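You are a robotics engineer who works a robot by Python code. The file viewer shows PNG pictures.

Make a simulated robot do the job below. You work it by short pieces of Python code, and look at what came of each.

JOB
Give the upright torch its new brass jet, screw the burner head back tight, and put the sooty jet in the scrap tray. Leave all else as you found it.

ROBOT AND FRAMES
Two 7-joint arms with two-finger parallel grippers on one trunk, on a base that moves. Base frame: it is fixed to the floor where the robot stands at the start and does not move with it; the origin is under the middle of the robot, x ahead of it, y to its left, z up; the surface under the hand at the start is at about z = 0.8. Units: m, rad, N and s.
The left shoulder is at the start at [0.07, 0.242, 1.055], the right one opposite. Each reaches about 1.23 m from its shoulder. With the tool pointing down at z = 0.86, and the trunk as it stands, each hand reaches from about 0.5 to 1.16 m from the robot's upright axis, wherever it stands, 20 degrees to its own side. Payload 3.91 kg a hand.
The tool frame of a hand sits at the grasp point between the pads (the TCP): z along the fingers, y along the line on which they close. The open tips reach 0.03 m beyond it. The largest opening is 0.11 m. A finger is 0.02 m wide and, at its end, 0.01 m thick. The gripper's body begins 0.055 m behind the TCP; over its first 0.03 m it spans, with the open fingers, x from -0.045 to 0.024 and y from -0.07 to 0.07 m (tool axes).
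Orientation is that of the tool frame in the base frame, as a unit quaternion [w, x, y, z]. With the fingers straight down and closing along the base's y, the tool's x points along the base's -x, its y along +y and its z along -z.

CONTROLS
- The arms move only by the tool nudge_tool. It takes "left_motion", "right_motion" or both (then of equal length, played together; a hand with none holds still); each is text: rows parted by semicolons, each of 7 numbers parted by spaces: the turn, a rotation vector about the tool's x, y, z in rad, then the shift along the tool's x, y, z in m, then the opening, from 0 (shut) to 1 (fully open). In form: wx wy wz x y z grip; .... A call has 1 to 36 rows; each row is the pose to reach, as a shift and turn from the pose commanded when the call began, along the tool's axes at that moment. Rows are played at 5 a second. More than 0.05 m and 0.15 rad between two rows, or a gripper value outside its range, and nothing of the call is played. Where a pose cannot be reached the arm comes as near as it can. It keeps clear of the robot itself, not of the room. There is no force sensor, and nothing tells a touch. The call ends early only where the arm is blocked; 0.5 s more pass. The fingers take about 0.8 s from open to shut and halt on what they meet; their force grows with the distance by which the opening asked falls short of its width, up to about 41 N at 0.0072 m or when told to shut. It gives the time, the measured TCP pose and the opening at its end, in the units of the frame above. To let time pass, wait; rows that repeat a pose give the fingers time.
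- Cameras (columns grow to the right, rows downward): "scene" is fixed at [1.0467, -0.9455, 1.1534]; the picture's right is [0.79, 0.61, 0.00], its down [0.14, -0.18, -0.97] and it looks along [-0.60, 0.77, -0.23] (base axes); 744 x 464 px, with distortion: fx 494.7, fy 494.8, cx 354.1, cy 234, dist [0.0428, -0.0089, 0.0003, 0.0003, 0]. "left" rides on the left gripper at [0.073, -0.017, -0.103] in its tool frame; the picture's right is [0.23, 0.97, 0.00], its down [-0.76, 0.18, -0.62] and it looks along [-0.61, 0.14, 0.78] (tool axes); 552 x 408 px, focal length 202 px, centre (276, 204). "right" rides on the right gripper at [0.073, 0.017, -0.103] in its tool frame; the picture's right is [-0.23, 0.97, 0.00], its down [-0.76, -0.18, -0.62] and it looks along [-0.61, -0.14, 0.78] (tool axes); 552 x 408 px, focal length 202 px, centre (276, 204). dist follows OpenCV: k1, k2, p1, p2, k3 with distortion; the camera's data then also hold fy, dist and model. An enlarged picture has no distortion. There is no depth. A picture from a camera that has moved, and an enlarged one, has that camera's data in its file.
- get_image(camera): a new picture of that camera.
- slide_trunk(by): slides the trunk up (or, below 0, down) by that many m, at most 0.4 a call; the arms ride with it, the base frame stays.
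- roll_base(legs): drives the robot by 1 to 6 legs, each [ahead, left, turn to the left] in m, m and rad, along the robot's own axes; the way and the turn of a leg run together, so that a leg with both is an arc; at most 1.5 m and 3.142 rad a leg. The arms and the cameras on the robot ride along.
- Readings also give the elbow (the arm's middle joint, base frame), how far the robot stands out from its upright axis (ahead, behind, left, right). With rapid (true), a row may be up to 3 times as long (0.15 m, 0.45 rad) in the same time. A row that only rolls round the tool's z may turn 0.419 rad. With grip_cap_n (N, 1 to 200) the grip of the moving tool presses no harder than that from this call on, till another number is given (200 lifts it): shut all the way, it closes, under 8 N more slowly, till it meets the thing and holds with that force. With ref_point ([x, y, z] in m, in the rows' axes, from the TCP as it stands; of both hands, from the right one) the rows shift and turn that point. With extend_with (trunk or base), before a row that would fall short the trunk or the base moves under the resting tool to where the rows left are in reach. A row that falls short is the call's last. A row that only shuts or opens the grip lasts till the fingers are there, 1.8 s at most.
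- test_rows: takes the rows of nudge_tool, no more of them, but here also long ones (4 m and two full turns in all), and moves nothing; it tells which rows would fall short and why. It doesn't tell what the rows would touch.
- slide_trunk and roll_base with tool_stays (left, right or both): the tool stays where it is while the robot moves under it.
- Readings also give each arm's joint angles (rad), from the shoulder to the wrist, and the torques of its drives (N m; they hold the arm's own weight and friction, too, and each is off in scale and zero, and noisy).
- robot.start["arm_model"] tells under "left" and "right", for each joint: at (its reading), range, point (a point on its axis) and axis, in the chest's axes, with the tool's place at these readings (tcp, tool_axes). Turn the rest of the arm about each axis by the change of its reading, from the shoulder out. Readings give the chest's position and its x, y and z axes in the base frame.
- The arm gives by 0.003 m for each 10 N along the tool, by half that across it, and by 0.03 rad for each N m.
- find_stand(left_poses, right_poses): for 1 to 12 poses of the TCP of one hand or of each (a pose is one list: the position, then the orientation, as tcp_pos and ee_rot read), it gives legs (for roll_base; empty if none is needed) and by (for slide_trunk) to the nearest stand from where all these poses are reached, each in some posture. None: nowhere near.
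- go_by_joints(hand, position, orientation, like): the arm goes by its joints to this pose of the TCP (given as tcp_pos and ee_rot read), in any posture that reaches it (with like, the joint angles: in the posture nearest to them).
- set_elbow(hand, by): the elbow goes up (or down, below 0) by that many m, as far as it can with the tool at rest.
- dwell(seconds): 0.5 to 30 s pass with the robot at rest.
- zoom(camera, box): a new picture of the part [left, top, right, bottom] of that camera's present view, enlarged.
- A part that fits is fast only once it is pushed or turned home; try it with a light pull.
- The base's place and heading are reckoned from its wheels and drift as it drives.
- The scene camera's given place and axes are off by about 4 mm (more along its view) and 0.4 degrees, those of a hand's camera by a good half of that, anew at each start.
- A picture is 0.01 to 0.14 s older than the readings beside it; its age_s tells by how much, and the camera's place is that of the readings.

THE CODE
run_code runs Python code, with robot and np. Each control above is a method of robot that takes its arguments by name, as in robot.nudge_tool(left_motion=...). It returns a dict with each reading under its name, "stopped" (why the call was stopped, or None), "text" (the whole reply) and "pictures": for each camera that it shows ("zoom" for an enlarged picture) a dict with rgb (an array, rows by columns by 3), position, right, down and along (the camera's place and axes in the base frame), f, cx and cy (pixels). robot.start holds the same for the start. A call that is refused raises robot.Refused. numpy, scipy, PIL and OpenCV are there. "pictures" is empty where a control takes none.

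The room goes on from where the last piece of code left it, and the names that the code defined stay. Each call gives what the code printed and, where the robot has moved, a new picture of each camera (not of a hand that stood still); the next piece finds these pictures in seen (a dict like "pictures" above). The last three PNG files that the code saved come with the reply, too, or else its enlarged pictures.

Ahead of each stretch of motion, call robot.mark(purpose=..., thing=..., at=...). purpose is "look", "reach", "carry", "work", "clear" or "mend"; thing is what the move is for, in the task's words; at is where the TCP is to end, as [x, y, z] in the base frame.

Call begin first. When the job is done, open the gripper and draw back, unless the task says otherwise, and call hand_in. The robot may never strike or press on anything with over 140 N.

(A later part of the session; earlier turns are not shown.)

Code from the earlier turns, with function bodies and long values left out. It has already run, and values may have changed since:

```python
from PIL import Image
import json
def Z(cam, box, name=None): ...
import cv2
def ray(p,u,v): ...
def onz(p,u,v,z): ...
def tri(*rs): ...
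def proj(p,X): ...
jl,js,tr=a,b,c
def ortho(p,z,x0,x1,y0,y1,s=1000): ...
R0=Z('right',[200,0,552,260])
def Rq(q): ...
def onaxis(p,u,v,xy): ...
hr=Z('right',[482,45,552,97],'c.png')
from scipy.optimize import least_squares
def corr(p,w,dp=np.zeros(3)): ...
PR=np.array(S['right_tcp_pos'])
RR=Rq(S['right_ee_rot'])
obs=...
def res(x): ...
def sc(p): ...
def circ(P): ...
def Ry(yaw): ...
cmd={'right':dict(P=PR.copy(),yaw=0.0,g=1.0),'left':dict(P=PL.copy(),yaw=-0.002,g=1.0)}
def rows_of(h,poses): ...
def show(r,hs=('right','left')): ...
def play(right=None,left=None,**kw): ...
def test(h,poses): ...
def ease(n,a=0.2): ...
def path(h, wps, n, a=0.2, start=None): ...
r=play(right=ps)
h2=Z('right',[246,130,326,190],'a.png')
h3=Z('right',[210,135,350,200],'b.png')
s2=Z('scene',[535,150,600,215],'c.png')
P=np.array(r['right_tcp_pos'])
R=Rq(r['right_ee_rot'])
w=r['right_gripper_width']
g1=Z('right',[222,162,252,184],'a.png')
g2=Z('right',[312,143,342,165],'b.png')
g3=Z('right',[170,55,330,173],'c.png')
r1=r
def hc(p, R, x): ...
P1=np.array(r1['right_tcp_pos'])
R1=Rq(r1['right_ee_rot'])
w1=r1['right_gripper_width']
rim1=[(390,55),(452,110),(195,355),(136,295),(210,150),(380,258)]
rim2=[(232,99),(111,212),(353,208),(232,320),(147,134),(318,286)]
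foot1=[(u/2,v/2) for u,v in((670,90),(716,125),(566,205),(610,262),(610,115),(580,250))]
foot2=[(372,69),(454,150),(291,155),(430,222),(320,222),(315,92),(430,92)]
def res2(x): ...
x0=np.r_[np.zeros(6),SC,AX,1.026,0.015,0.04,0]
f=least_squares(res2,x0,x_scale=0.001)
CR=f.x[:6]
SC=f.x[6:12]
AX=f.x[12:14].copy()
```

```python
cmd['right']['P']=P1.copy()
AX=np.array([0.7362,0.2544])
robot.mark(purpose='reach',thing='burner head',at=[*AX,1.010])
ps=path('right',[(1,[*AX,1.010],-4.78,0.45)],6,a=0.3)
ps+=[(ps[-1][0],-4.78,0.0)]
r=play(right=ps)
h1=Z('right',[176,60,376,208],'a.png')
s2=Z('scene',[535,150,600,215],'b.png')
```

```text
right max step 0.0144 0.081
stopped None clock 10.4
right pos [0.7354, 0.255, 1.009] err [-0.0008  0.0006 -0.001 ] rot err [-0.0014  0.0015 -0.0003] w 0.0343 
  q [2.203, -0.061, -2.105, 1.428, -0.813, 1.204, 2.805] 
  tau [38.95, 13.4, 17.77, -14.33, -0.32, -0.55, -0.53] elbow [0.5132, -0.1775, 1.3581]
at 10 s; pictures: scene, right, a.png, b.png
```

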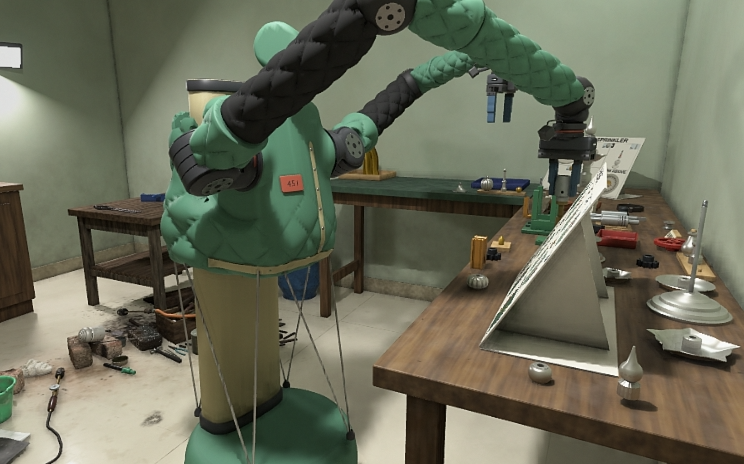

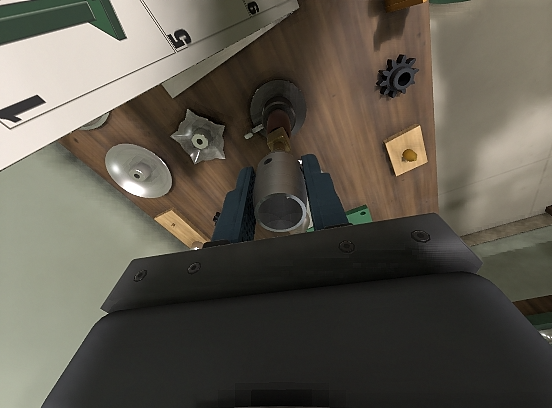

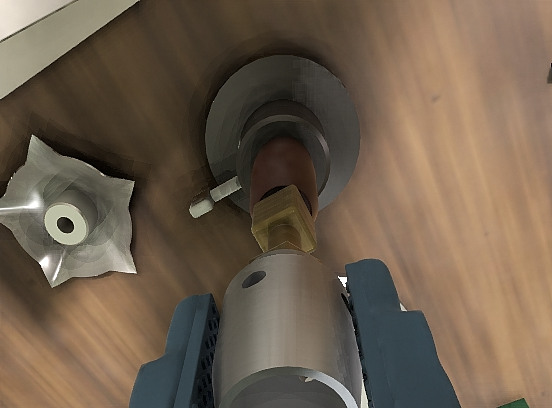

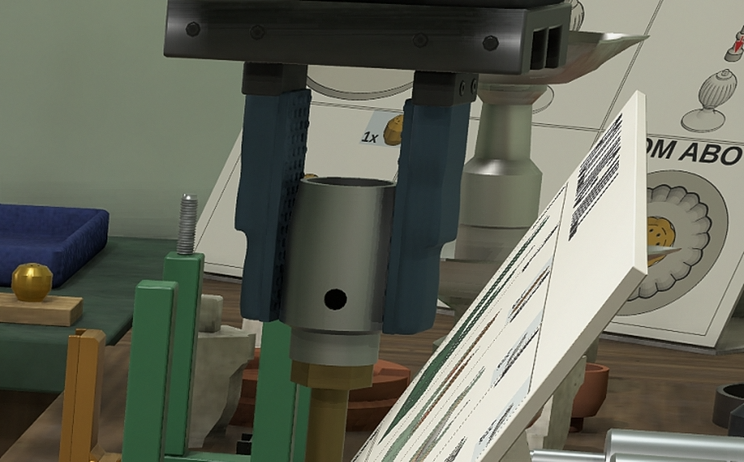

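```python
robot.mark(purpose='work',thing='burner head',at=[*AX,1.010])
s_before=Z('scene',[545,170,585,215]); hb=h1; rb=r
P=cmd['right']['P']
r=play(right=[(P,-4.78+a_,0.0) for a_ in(0.08,0.21,0.35)])
h1=Z('right',[176,60,376,208],'a.png')
s_after=Z('scene',[545,170,585,215])
Image.fromarray(np.hstack([s_before['rgb'][:,150:600],s_after['rgb'][:,150:600]])).save('b.png')
```

```text
stopped None clock 11.4
right pos [0.7357, 0.2551, 1.0091] err [-0.0005  0.0007 -0.0009] rot err [-0.0012 -0.0016 -0.0058] w 0.0343 
  q [2.162, -0.038, -2.049, 1.428, -0.88, 1.241, 2.498] 
  tau [38.68, 9.08, 19.61, -12.7, -0.17, -0.75, -0.76] elbow [0.5269, -0.1899, 1.3413]
at 11 s; pictures: scene, right, a.png, b.png
```

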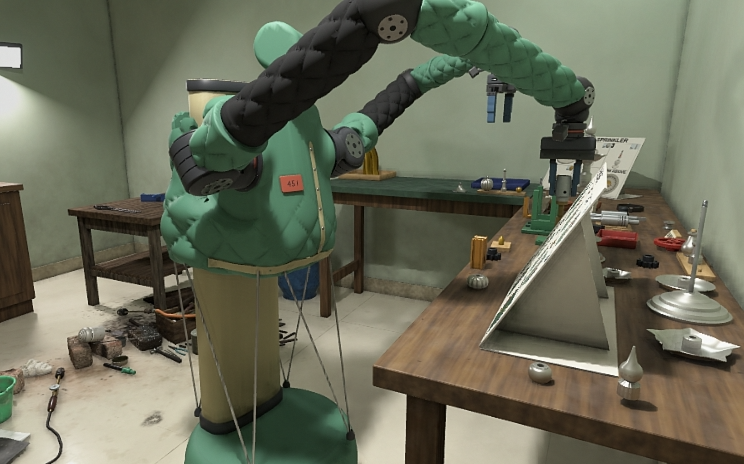

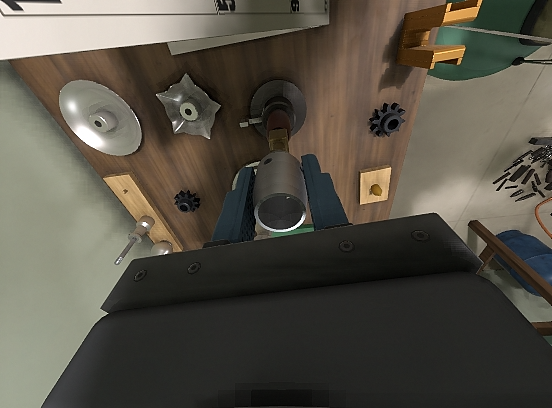

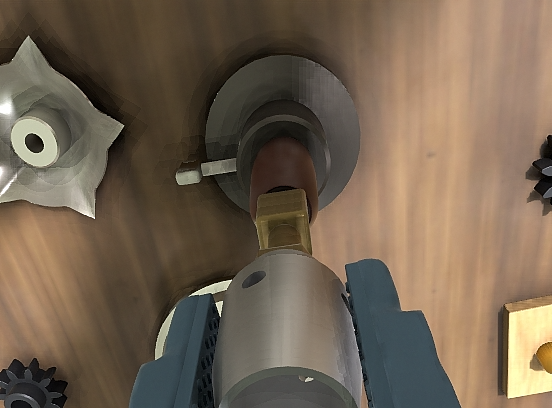

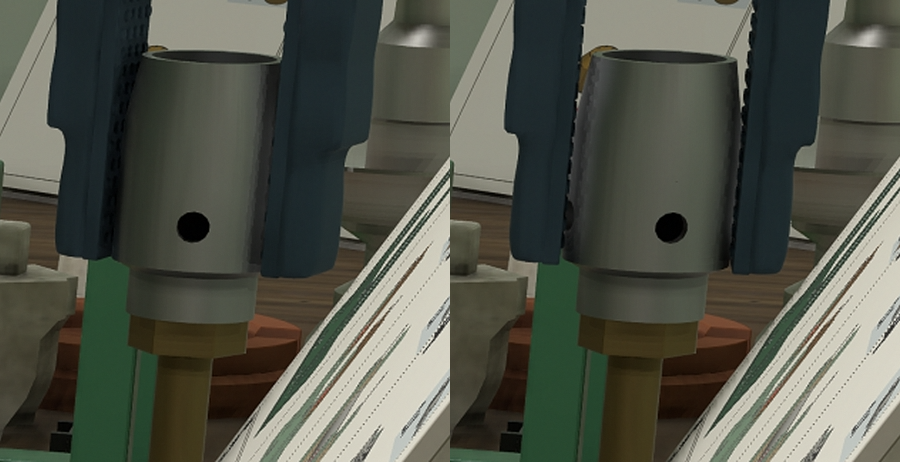

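```python
def turn(h,yaw1,dz,n,g=0.0,a=0.15):
    c=cmd[h];s=ease(n,a)
    print('max roll',np.abs(np.diff(np.r_[0,s])*(yaw1-c['yaw'])).max())
    return [(c['P']+[0,0,dz*t],c['yaw']+(yaw1-c['yaw'])*t,g) for t in s]
ps=turn('right',0.85,0.0025,15)
test('right',ps)
try:
    r=play(right=ps)
    h1=Z('right',[176,60,376,208],'a.png')
    s_after=Z('scene',[545,170,585,215])
    Image.fromarray(np.hstack([s_before['rgb'][:,150:600],s_after['rgb'][:,150:600]])).save('b.png')
except robot.Refused as e: print('refused',e)
```

```text
max roll 0.39478480302817914
every row is in reach
stopped None clock 14.9
right pos [0.7354, 0.255, 1.0106] err [-0.0008  0.0006 -0.0019] rot err [0.0018 0.0008 0.0076] w 0.0343 
  q [1.77, 0.052, -1.536, 1.429, -1.384, 1.637, -2.611] 
  tau [42.23, 4.65, 24.38, -6.9, -0.9, -0.16, -0.73] elbow [0.6001, -0.2324, 1.1634]
at 15 s; pictures: scene, right, a.png, b.png
```

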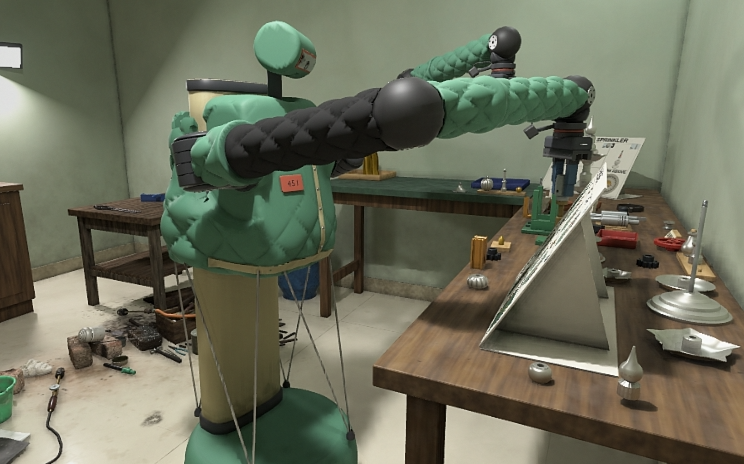

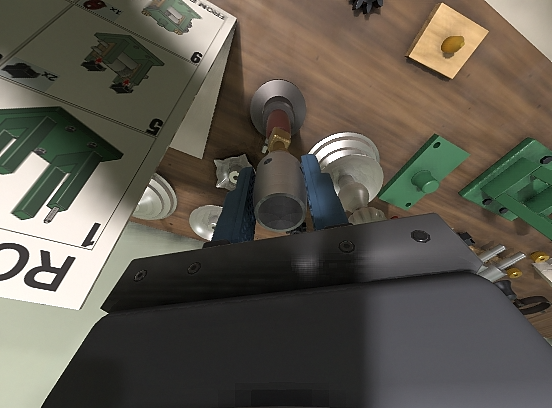

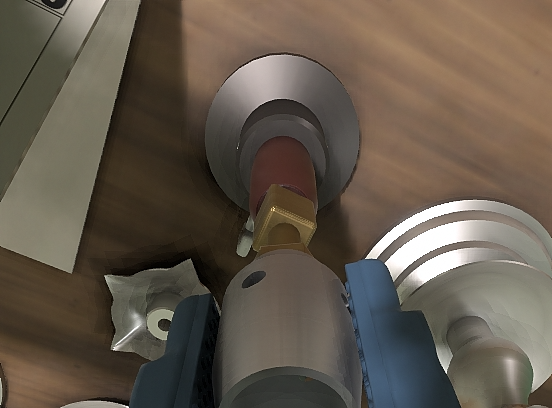

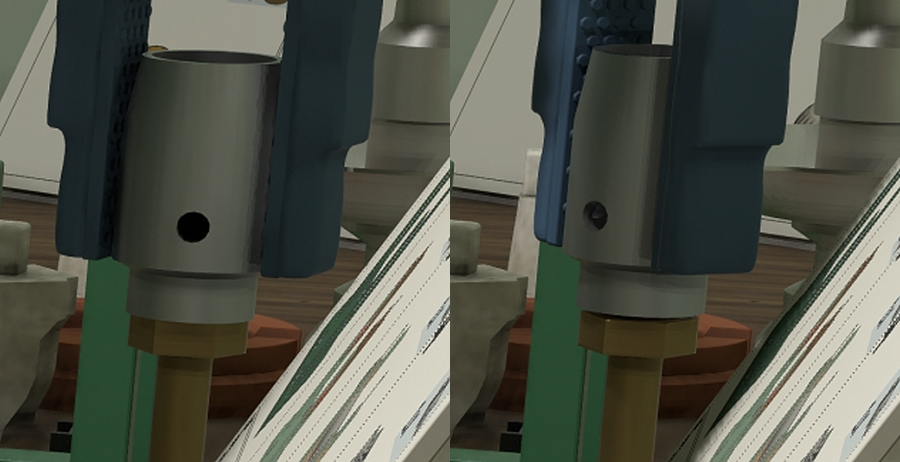

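```python
def chain(h,*segs):
    sv=dict(cmd[h]);out=[]
    for s in segs:
        ps=s();out+=ps;cmd[h]=dict(P=np.array(ps[-1][0]),yaw=ps[-1][1],g=ps[-1][2])
    cmd[h]=sv;return out
def grip(h,g): c=cmd[h];return [(c['P'].copy(),c['yaw'],g)]
def look_head():
    global h1,s_after
    h1=Z('right',[176,60,376,208],'a.png')
    s_after=Z('scene',[545,170,585,215])
    Image.fromarray(np.hstack([s_before['rgb'][:,150:600],s_after['rgb'][:,150:600]])).save('b.png')
robot.mark(purpose='work',thing='burner head',at=[*AX,1.013])
ps=chain('right',lambda:grip('right',0.43),lambda:turn('right',-4.78,-0.001,16,g=0.43),lambda:grip('right',0.0),lambda:turn('right',0.95,0.0026,16))
r=play(right=ps); look_head()
```

```text
max roll 0.3946446095611943
max roll 0.4016542829104162
stopped None clock 23.3
right pos [0.7359, 0.2554, 1.0148] err [-0.0003  0.001   0.0007] rot err [-0.0009  0.0018  0.0041] w 0.0341 
  q [1.772, 0.051, -1.525, 1.424, -1.384, 1.648, -2.709] 
  tau [42.17, 4.14, 24.64, -9.11, -1.2, -0.91, -0.23] elbow [0.6011, -0.2321, 1.1651]
at 23 s; pictures: scene, right, a.png, b.png
```

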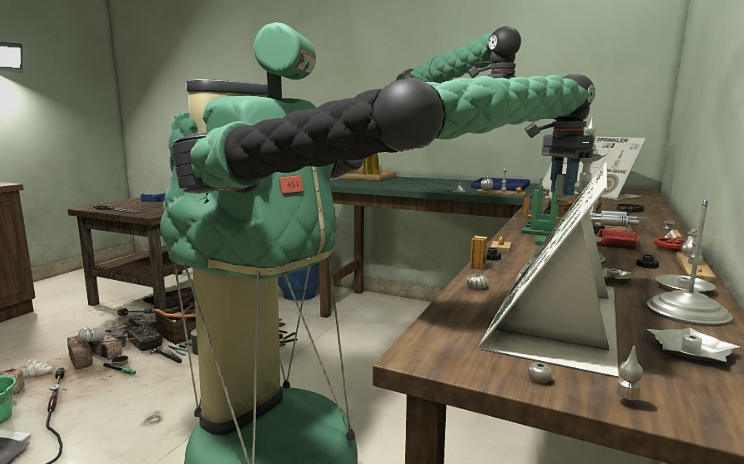

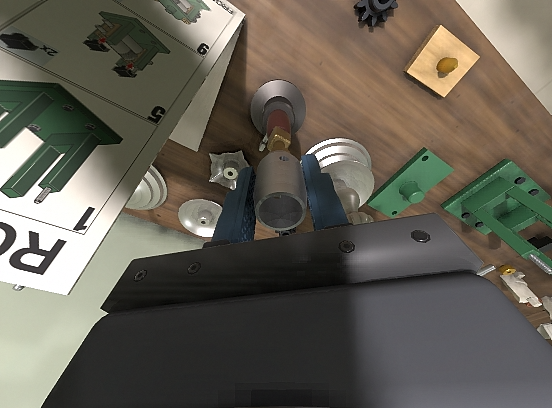

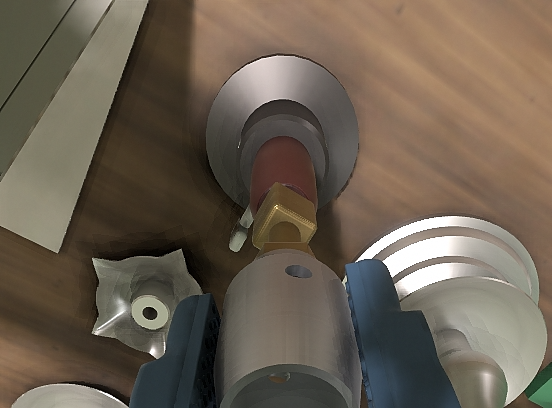

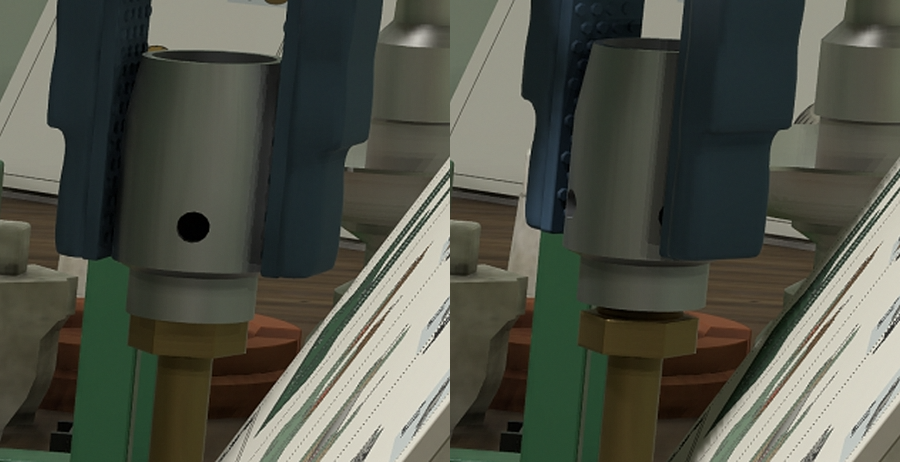

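```python
s_prev=s_after
c=cmd['right']
r=play(right=[(c['P']+[0,0,dz],c['yaw'],0.0) for dz in(0.0015,0.003)])
h1=Z('right',[176,60,376,208],'a.png')
s_after=Z('scene',[545,170,585,215])
Image.fromarray(np.hstack([s_prev['rgb'][:,150:600],s_after['rgb'][:,150:600]])).save('b.png')
```

```text
stopped None clock 23.9
right pos [0.7359, 0.2554, 1.0148] err [-0.0003  0.001  -0.0023] rot err [-0.0009  0.0018  0.0059] w 0.0341 
  q [1.772, 0.051, -1.525, 1.428, -1.384, 1.649, -2.709] 
  tau [43.83, 2.86, 27.5, -6.76, -0.79, -1.55, -0.55] elbow [0.6011, -0.2321, 1.1651]
at 24 s; pictures: scene, a.png, b.png
```

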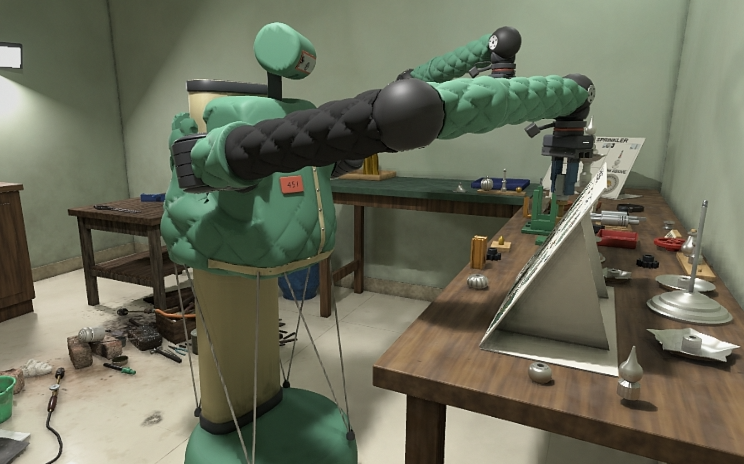

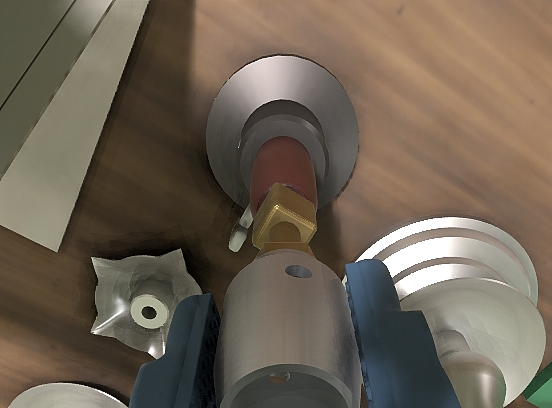

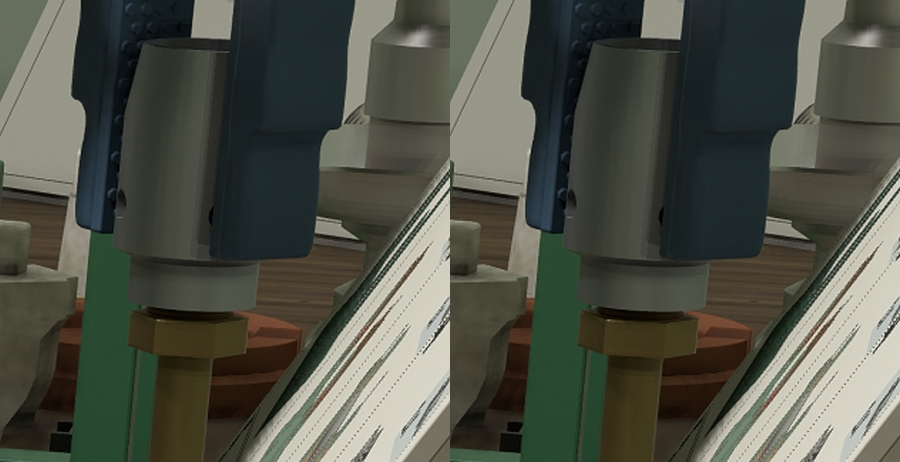

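```python
s_prev=s_after
robot.mark(purpose='work',thing='burner head',at=[*AX,1.017])
def rel(h,dz,g): c=cmd[h];return [(c['P']+[0,0,dz],c['yaw'],g)]
ps=chain('right',lambda:rel('right',-0.003,0.43),lambda:turn('right',-4.78,-0.0014,16,g=0.43),lambda:grip('right',0.0),lambda:turn('right',0.95,0.0045,16))
r=play(right=ps); look_head()
```

```text
max roll 0.4016542829104162
max roll 0.4016542829104162
stopped None clock 31.9
right pos [0.7355, 0.2539, 1.0129] err [-0.0007 -0.0005 -0.0043] rot err [0.0009 0.0027 0.0014] w 0.0343 
  q [1.765, 0.052, -1.517, 1.428, -1.393, 1.653, -2.704] 
  tau [48.61, 5.11, 29.68, -8.44, -0.98, 0.06, -0.55] elbow [0.6004, -0.233, 1.1598]
at 32 s; pictures: scene, a.png, b.png
```

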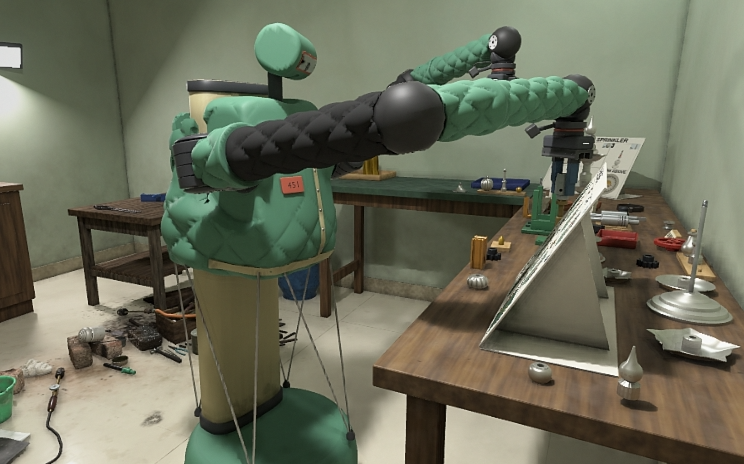

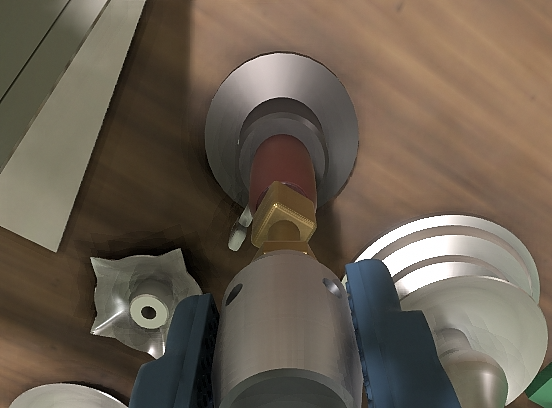

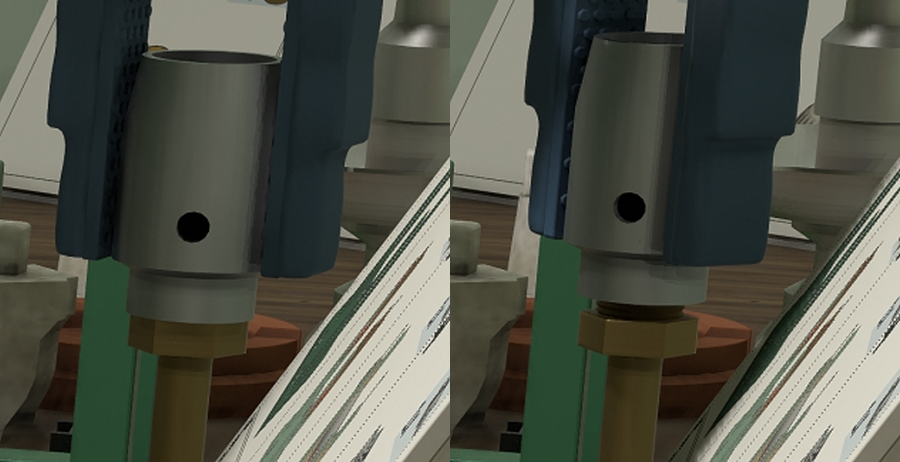

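```python
robot.mark(purpose='work',thing='burner head',at=[*AX,1.018])
ps=chain('right',lambda:rel('right',-0.003,0.43),lambda:turn('right',-4.78,0.0,16,g=0.43),lambda:grip('right',0.0),lambda:turn('right',0.95,0.004,16))
r=play(right=ps); look_head()
```

```text
max roll 0.4016542829104162
max roll 0.4016542829104162
stopped None clock 39.7
right pos [0.7358, 0.2553, 1.0181] err [-0.0004  0.0009 -0.0001] rot err [0.0009 0.0027 0.0041] w 0.0342 
  q [1.758, 0.051, -1.501, 1.428, -1.401, 1.665, -2.704] 
  tau [42.74, 1.81, 23.89, -2.45, 0.48, 0.16, -0.73] elbow [0.6038, -0.2358, 1.1603]
at 40 s; pictures: scene, right, a.png, b.png
```

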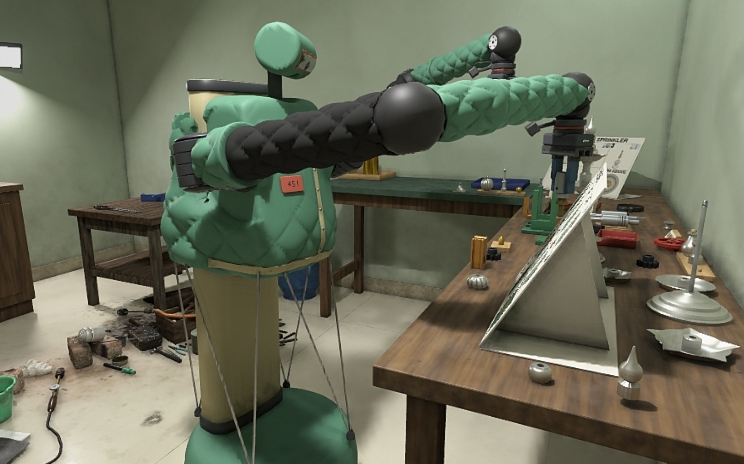

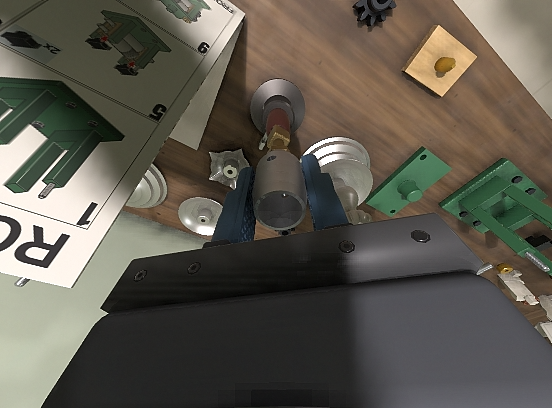

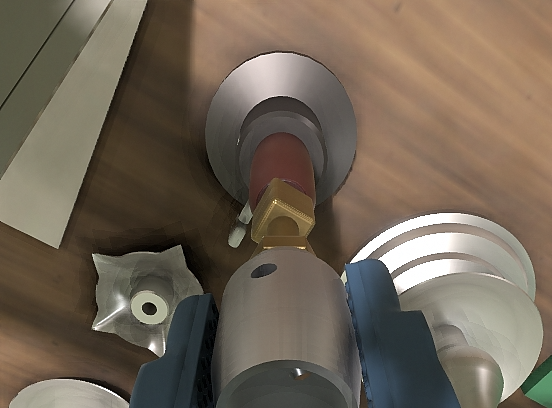

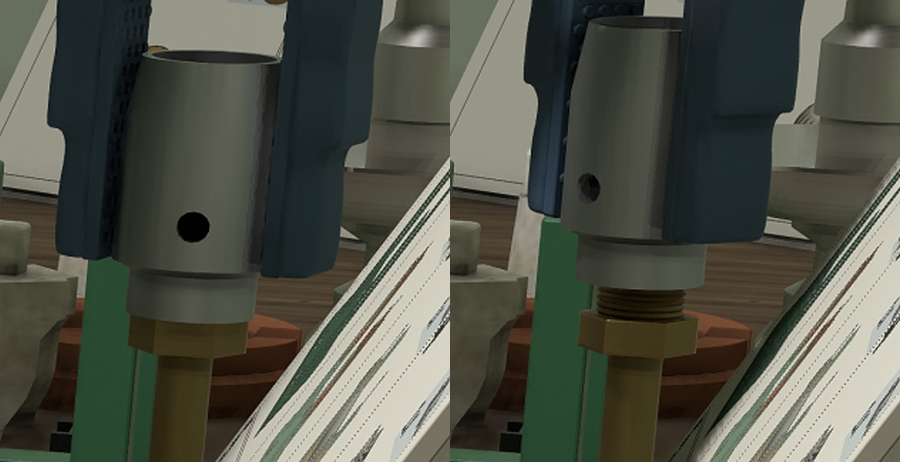

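```python
r_free=r
def HC(p,r,h='right'):
    return hc(p,Rq(r[h+'_ee_rot']),CR if h=='right' else CL)
CL=np.zeros(6)
n1=Z('right',[395,20,485,100],'a.png')
w1_=Z('right',[230,0,552,238])
Image.fromarray(ortho(HC(w1_,r),0.80,0.45,0.95,0.05,0.75,s=1200)).save('b.png')
js2=Z('scene',[480,225,520,255],'c.png')
```

```text
at 40 s; pictures: a.png, b.png, c.png
```

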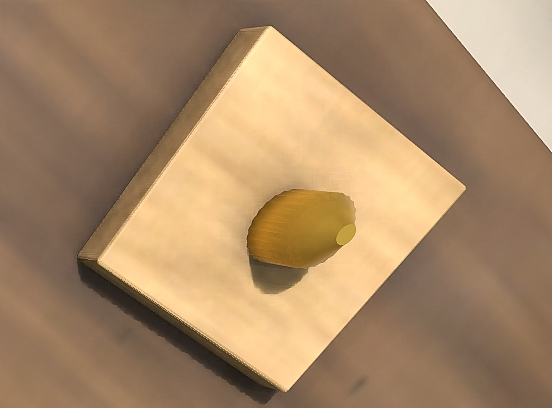

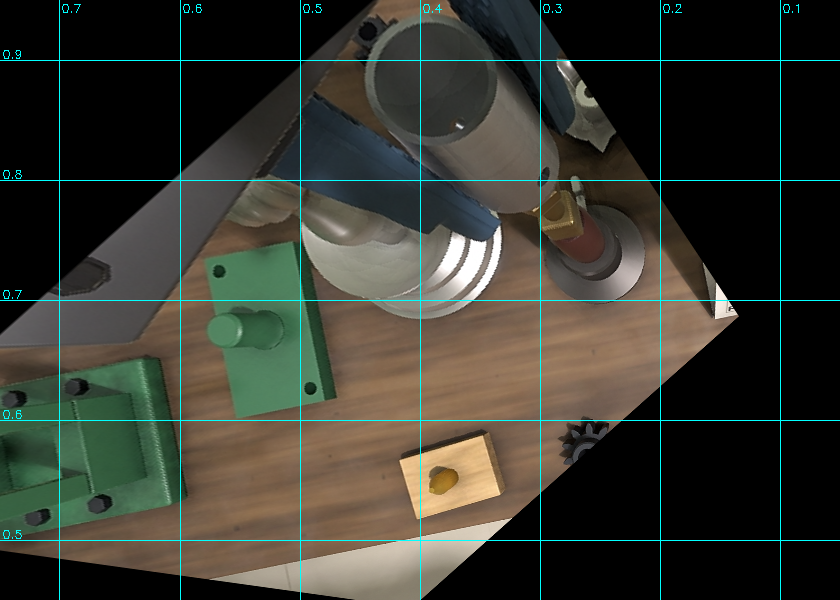

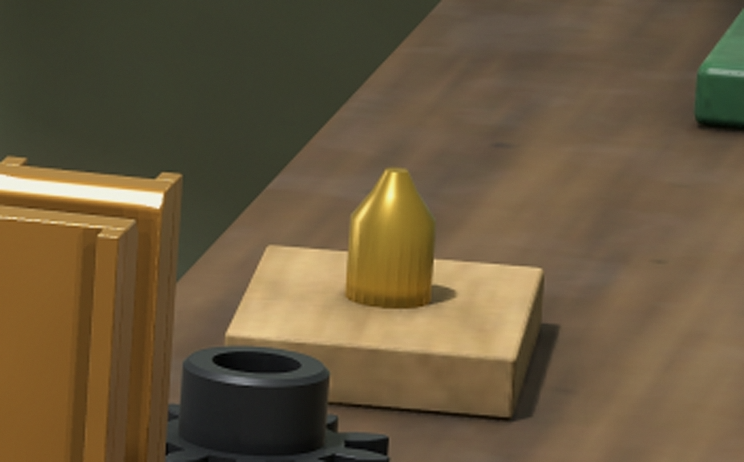

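```python
q=HC(n1,r);s=sc(js2)
print('tip',tri(ray(q,346,235),ray(s,397,170)),tri(ray(q,346,235),ray(s,397,170),ray(jl,239,226)))
for nm,a_,b_,c_ in(('near-right top',(98,262),(516,364),(174,291)),('far-right top',(286,392),(543,268),(398,279)),('far-left top',(466,187),(268,244),(360,102)),('near-left top',(270,26),(224,338),(121,117))):
    print(nm,tri(ray(q,*a_),ray(s,*b_)),tri(ray(q,*a_),ray(s,*b_),ray(jl,*c_)))
print('bottom',tri(ray(q,77,258),ray(s,512,419)))
J=tri(ray(q,346,235),ray(s,397,170))[0]
for nm,(u,v) in dict(tipL=(386,170),tipR=(408,170),shL=(349,220),shR=(436,223),bL=(346,294),bR=(432,297)).items(): print(nm,onaxis(s,u,v,J[:2]))
```

```text
tip (array([0.5582, 0.3691, 0.8377]), [0.0005, 0.0005]) (array([0.5569, 0.3722, 0.8357]), [0.0017, 0.0013, 0.0011])
near-right top (array([0.5914, 0.3435, 0.8122]), [0.0006, 0.0006]) (array([0.5904, 0.3457, 0.8105]), [0.0015, 0.0012, 0.001])
far-right top (array([0.5721, 0.4091, 0.8137]), [0.0005, 0.0005]) (array([0.5707, 0.4125, 0.8115]), [0.0017, 0.0014, 0.0011])
far-left top (array([0.5252, 0.3944, 0.8142]), [0.0006, 0.0006]) (array([0.5232, 0.3985, 0.8115]), [0.0022, 0.0017, 0.0014])
near-left top (array([0.5438, 0.3292, 0.8124]), [0.0005, 0.0005]) (array([0.5427, 0.3318, 0.8105]), [0.0018, 0.0011, 0.0014])
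bottom (array([0.5916, 0.3431, 0.8023]), [0.0005, 0.0005])
tipL (np.float64(0.8374), -0.0014)
tipR (np.float64(0.8377), 0.0024)
shL (np.float64(0.8278), -0.0072)
shR (np.float64(0.8283), 0.0079)
bL (np.float64(0.814), -0.0068)
bR (np.float64(0.8146), 0.0081)
at 40 s; pictures: none, as the robot has not moved
```

```python
SD=np.array([0.627,0.301])
ps=path('right',[(0.22,[*AX,1.060],0.95,0),(0.30,[AX[0]-0.018,AX[1]+0.008,1.070],0.945,0),(0.58,[SD[0]+0.003,SD[1]-0.001,0.985],0.9,0),(0.86,[*SD,0.868],0.9,0),(1,[*SD,0.8440],0.9,0)],20,a=0.2)
for p_ in ps: print(p_[0],end=' ')
t=test('right',ps)
if 'every row' in t['text']:
    robot.mark(purpose='carry',thing='burner head',at=[*SD,0.844])
    r=play(right=ps); r_set=r
    h1=Z('right',[176,60,376,208],'a.png')
    s_jet=Z('scene',[545,170,585,215],'b.png')
    s_set=Z('scene',[500,215,560,275],'c.png')
```

```text
right max step 0.0325 0.013
[0.7362 0.2544 1.022 ] [0.7362 0.2544 1.0288] [0.7362 0.2544 1.0382] [0.7362 0.2544 1.0488] [0.7362 0.2544 1.0582] [0.7279 0.2581 1.0674] [0.711  0.2655 1.0688] [0.6893 0.2749 1.058 ] [0.6652 0.2852 1.0391] [0.6441 0.2941 1.0161] [0.6314 0.2994 0.9928] [0.6293 0.3002 0.9705] [0.6283 0.3006 0.9438] [0.6276 0.3008 0.9156] [0.6272 0.3009 0.8898] [0.627  0.301  0.8702] [0.627  0.301  0.8576] [0.627  0.301  0.8497] [0.627  0.301  0.8456] [0.627 0.301 0.844] every row is in reach
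stopped None clock 44.1
right pos [0.626, 0.3014, 0.8444] err [-0.001   0.0004  0.0004] rot err [0.0009 0.0027 0.0023] w 0.0342 
  q [1.623, -0.005, -1.649, 1.625, -1.525, 1.484, -2.416] 
  tau [40.2, -0.32, 25.86, -3.43, 0.28, 0.0, -0.68] elbow [0.6084, -0.2013, 1.0796]
at 44 s; pictures: scene, right, a.png, b.png, c.png
```

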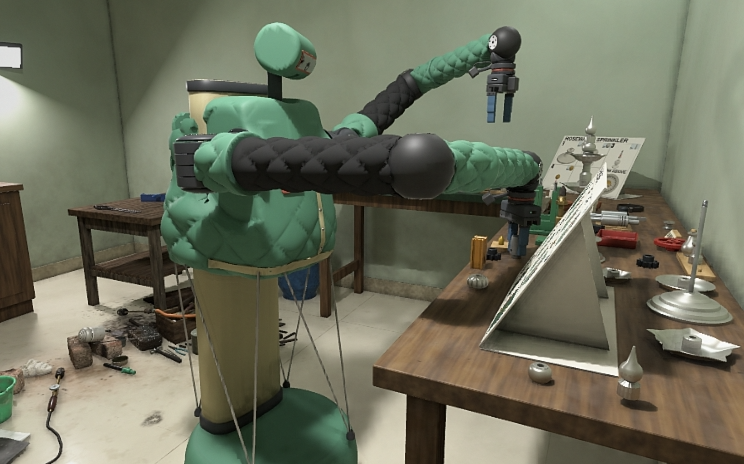

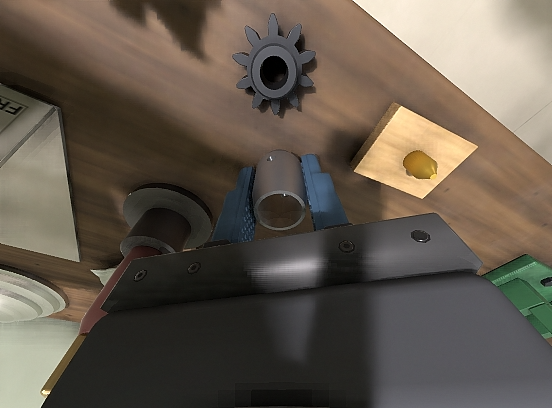

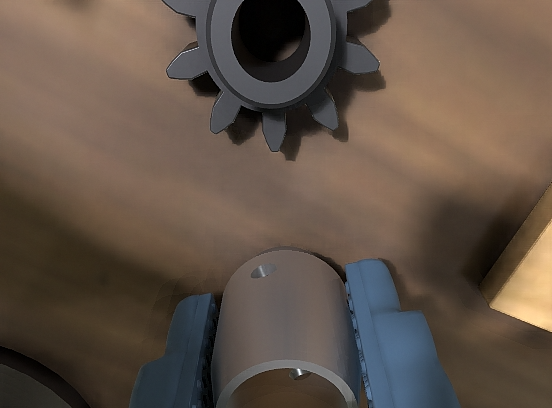

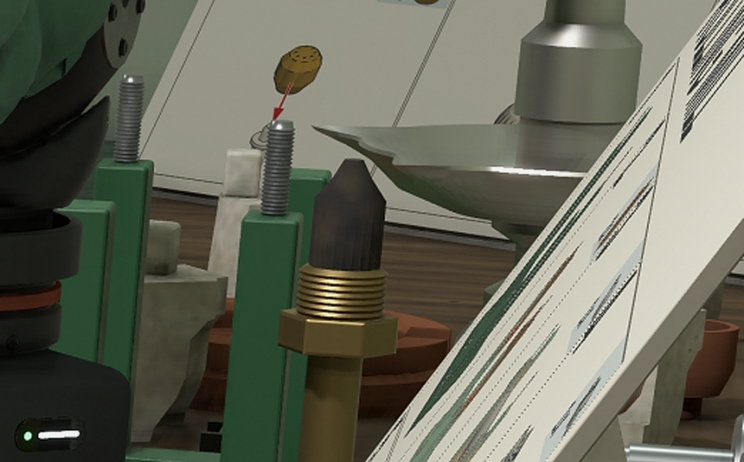

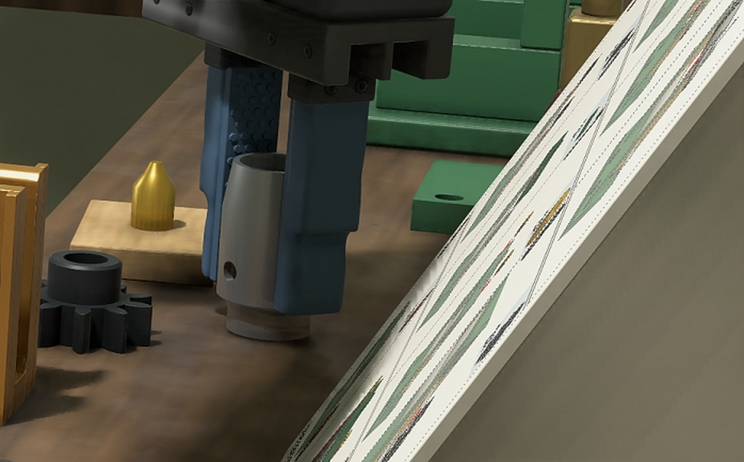

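```python
z1=Z('scene',[508,243,532,263],'a.png')
n2=Z('right',[345,95,485,205],'b.png')
gz=Z('right',[215,5,335,125],'c.png')
s=sc(s_jet)
for nm,(u,v) in dict(tipL=(345,160),tipR=(364,160),shL=(316,198),shR=(386,202),bL=(309,262),bR=(381,266),thL=(300,272),thR=(388,276),nutL=(280,311),nutR=(398,317)).items(): print(nm,onaxis(s,u,v,AX))
```

```text
tipL (np.float64(1.0032), -0.002)
tipR (np.float64(1.0034), 0.0019)
shL (np.float64(0.9944), -0.0073)
shR (np.float64(0.9943), 0.0073)
bL (np.float64(0.9799), -0.0075)
bR (np.float64(0.9799), 0.0075)
thL (np.float64(0.9775), -0.0092)
thR (np.float64(0.9777), 0.0091)
nutL (np.float64(0.9684), -0.0126)
nutR (np.float64(0.9686), 0.012)
at 44 s; pictures: a.png, b.png, c.png
```

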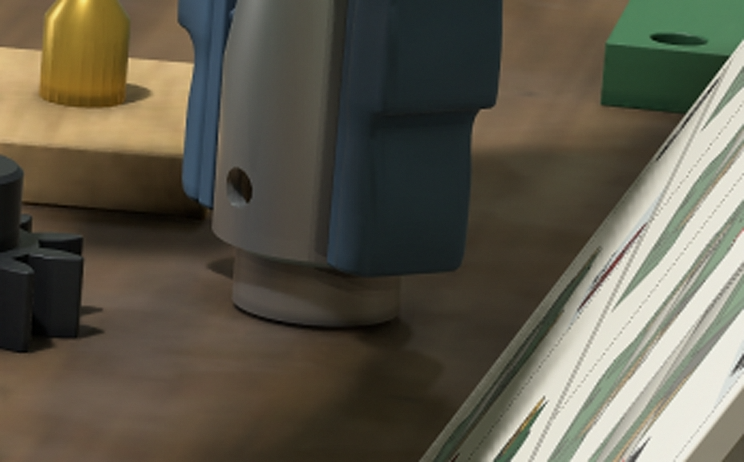

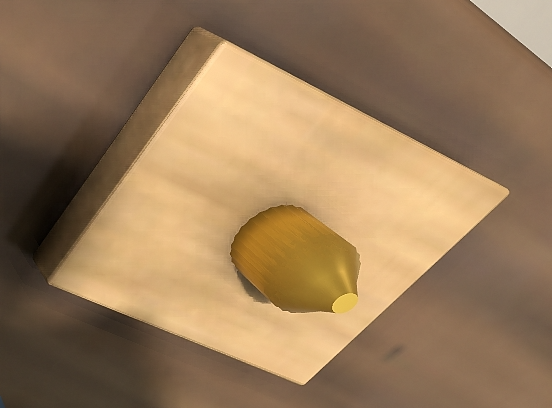

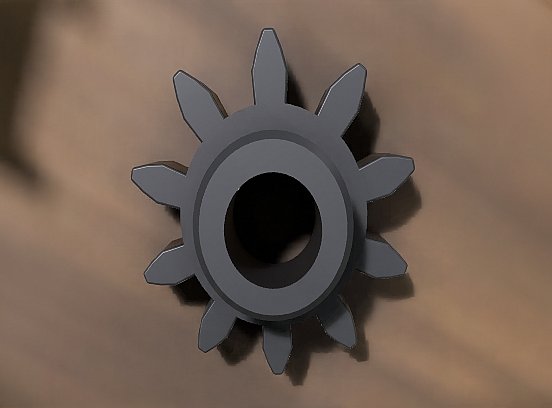

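```python
print(rb['pictures'].keys(), r1['pictures'].keys())
def crop(p,box,k):
    l,t,r_,b=box;im=cv2.resize(p['rgb'][t:b,l:r_],None,fx=k,fy=k,interpolation=cv2.INTER_CUBIC)
    q=dict(p);q['rgb']=im;q['f']=p['f']*k;q['cx']=(p['cx']-l+0.5)*k-0.5;q['cy']=(p['cy']-t+0.5)*k-0.5
    return q
vb=crop(rb['pictures']['right'],[375,115,440,185],9);Image.fromarray(vb['rgb']).save('a.png')
lf=Z('left',[165,130,215,167],'b.png')
lg=Z('left',[330,162,380,199],'c.png')
```

```text
dict_keys([]) dict_keys([])
Traceback (most recent call last):
  File "code26", line 7, in <module>
    vb=crop(rb['pictures']['right'],[375,115,440,185],9);Image.fromarray(vb['rgb']).save('a.png')
            ~~~~~~~~~~~~~~^^^^^^^^^
KeyError: 'right'
at 44 s; pictures: none, as the robot has not moved
```

```python
import os
fs=sorted(os.listdir('.'));print(fs)
for f_ in fs:
    if 'right' in f_: print(f_,Image.open(f_).info)
```

```text
['.link', '.mark', '.new', '.shown', 'a.png', 'b.png', 'c.png', 'now.json', 'pics', 'printed.txt']
at 44 s; pictures: none, as the robot has not moved
```

```python
fs=sorted(os.listdir('pics'));print(fs)
for f_ in fs:
    if 'right' in f_ and f_.endswith('png'): print(f_,Image.open('pics/'+f_).info)
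```

```text
['000_left.json', '000_left.png', '000_right.json', '000_right.png', '000_scene.json', '000_scene.png', '001_left.json', '001_left.png', '001_right.json', '001_right.png', '001_scene.json', '001_scene.png', '002_zoom.json', '002_zoom.png', '003_zoom.json', '003_zoom.png', '004_zoom.json', '004_zoom.png', '005_zoom.json', '005_zoom.png', '006_zoom.json', '006_zoom.png', '007_zoom.json', '007_zoom.png', '008_zoom.json', '008_zoom.png', '009_zoom.json', '009_zoom.png', '010_zoom.json', '010_zoom.png', '011_zoom.json', '011_zoom.png', '012_zoom.json', '012_zoom.png', '013_zoom.json', '013_zoom.png', '014_zoom.json', '014_zoom.png', '015_zoom.json', '015_zoom.png', '016_zoom.json', '016_zoom.png', '017_zoom.json', '017_zoom.png', '018_zoom.json', '018_zoom.png', '019_zoom.json', '019_zoom.png', '023_left.json', '023_left.png', '023_right.json', '023_right.png', '023_scene.json', '023_scene.png', '025_zoom.json', '025_zoom.png', '026_zoom.json', '026_zoom.png', '027_left.json', '027_left.png', '027_right.json', '027_right.png', '027_scene.json', '027_scene.png', '028_zoom.json', '028_zoom.png', '029_zoom.json', '029_zoom.png', '030_zoom.json', '030_zoom.png', '031_zoom.json', '031_zoom.png', '032_zoom.json', '032_zoom.png', '033_zoom.json', '033_zoom.png', '035_zoom.json', '035_zoom.png', '036_zoom.json', '036_zoom.png', '037_left.json', '037_left.png', '037_right.json', '037_right.png', '037_scene.json', '037_scene.png', '038_zoom.json', '038_zoom.png', '040_zoom.json', '040_zoom.png', '041_zoom.json', '041_zoom.png', '042_left.json', '042_left.png', '042_right.json', '042_right.png', '042_scene.json', '042_scene.png', '045_zoom.json', '045_zoom.png', '046_zoom.json', '046_zoom.png', '047_left.json', '047_left.png', '047_right.json', '047_right.png', '047_scene.json',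 '047_scene.png', '049_zoom.json', '049_zoom.png', '050_zoom.json', '050_zoom.png', '051_left.json', '051_left.png', '051_right.json', '051_right.png', '051_scene.json', '051_scene.png', '053_zoom.json', '053_zoom.png', '054_zoom.json', '054_zoom.png', '055_left.json', '055_left.png', '055_right.json', '055_right.png', '055_scene.json', '055_scene.png', '057_zoom.json', '057_zoom.png', '058_zoom.json', '058_zoom.png', '059_left.json', '059_left.png', '059_right.json', '059_right.png', '059_scene.json', '059_scene.png', '061_zoom.json', '061_zoom.png', '062_zoom.json', '062_zoom.png', '063_left.json', '063_left.png', '063_right.json', '063_right.png', '063_scene.json', '063_scene.png', '064_zoom.json', '064_zoom.png', '065_zoom.json', '065_zoom.png', '066_zoom.json', '066_zoom.png', '069_zoom.json', '069_zoom.png', '070_zoom.json', '070_zoom.png', '071_zoom.json', '071_zoom.png', '072_left.json', '072_left.png', '072_right.json', '072_right.png', '072_scene.json', '072_scene.png', '073_zoom.json', '073_zoom.png', '074_zoom.json', '074_zoom.png', '075_zoom.json', '075_zoom.png']
000_right.png {}
001_right.png {}
023_right.png {}
027_right.png {}
037_right.png {}
042_right.png {}
047_right.png {}
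051_right.png {}
055_right.png {}
059_right.png {}
063_right.png {}
072_right.png {}
at 44 s; pictures: none, as the robot has not moved
```

```python
def load(n):
    d=json.load(open('pics/'+n+'.json'));p={k:(np.array(v) if isinstance(v,list) else v) for k,v in d.items()}
    p['rgb']=np.array(Image.open('pics/'+n+'.png').convert('RGB'));return p
pb=load('037_right');print({k:v for k,v in pb.items() if k!='rgb'})
vb=crop(pb,[375,115,440,185],9)
pc=load('042_right');vc=crop(pc,[345,150,410,220],9)
Image.fromarray(np.hstack([vb['rgb'],vc['rgb']])).save('a.png')
lf=Z('left',[175,130,215,160],'b.png')
lg=Z('left',[330,165,370,195],'c.png')
```

```text
{'position': array([0.7125, 0.1829, 1.1132]), 'right': array([-0.9559,  0.2939, -0.0012]), 'down': array([0.2295, 0.7491, 0.6214]), 'along': array([ 0.1835,  0.5938, -0.7834]), 'f': 202.1, 'cx': 276.0, 'cy': 204.0, 'age_s': 0.037}
at 44 s; pictures: a.png, b.png, c.png
```

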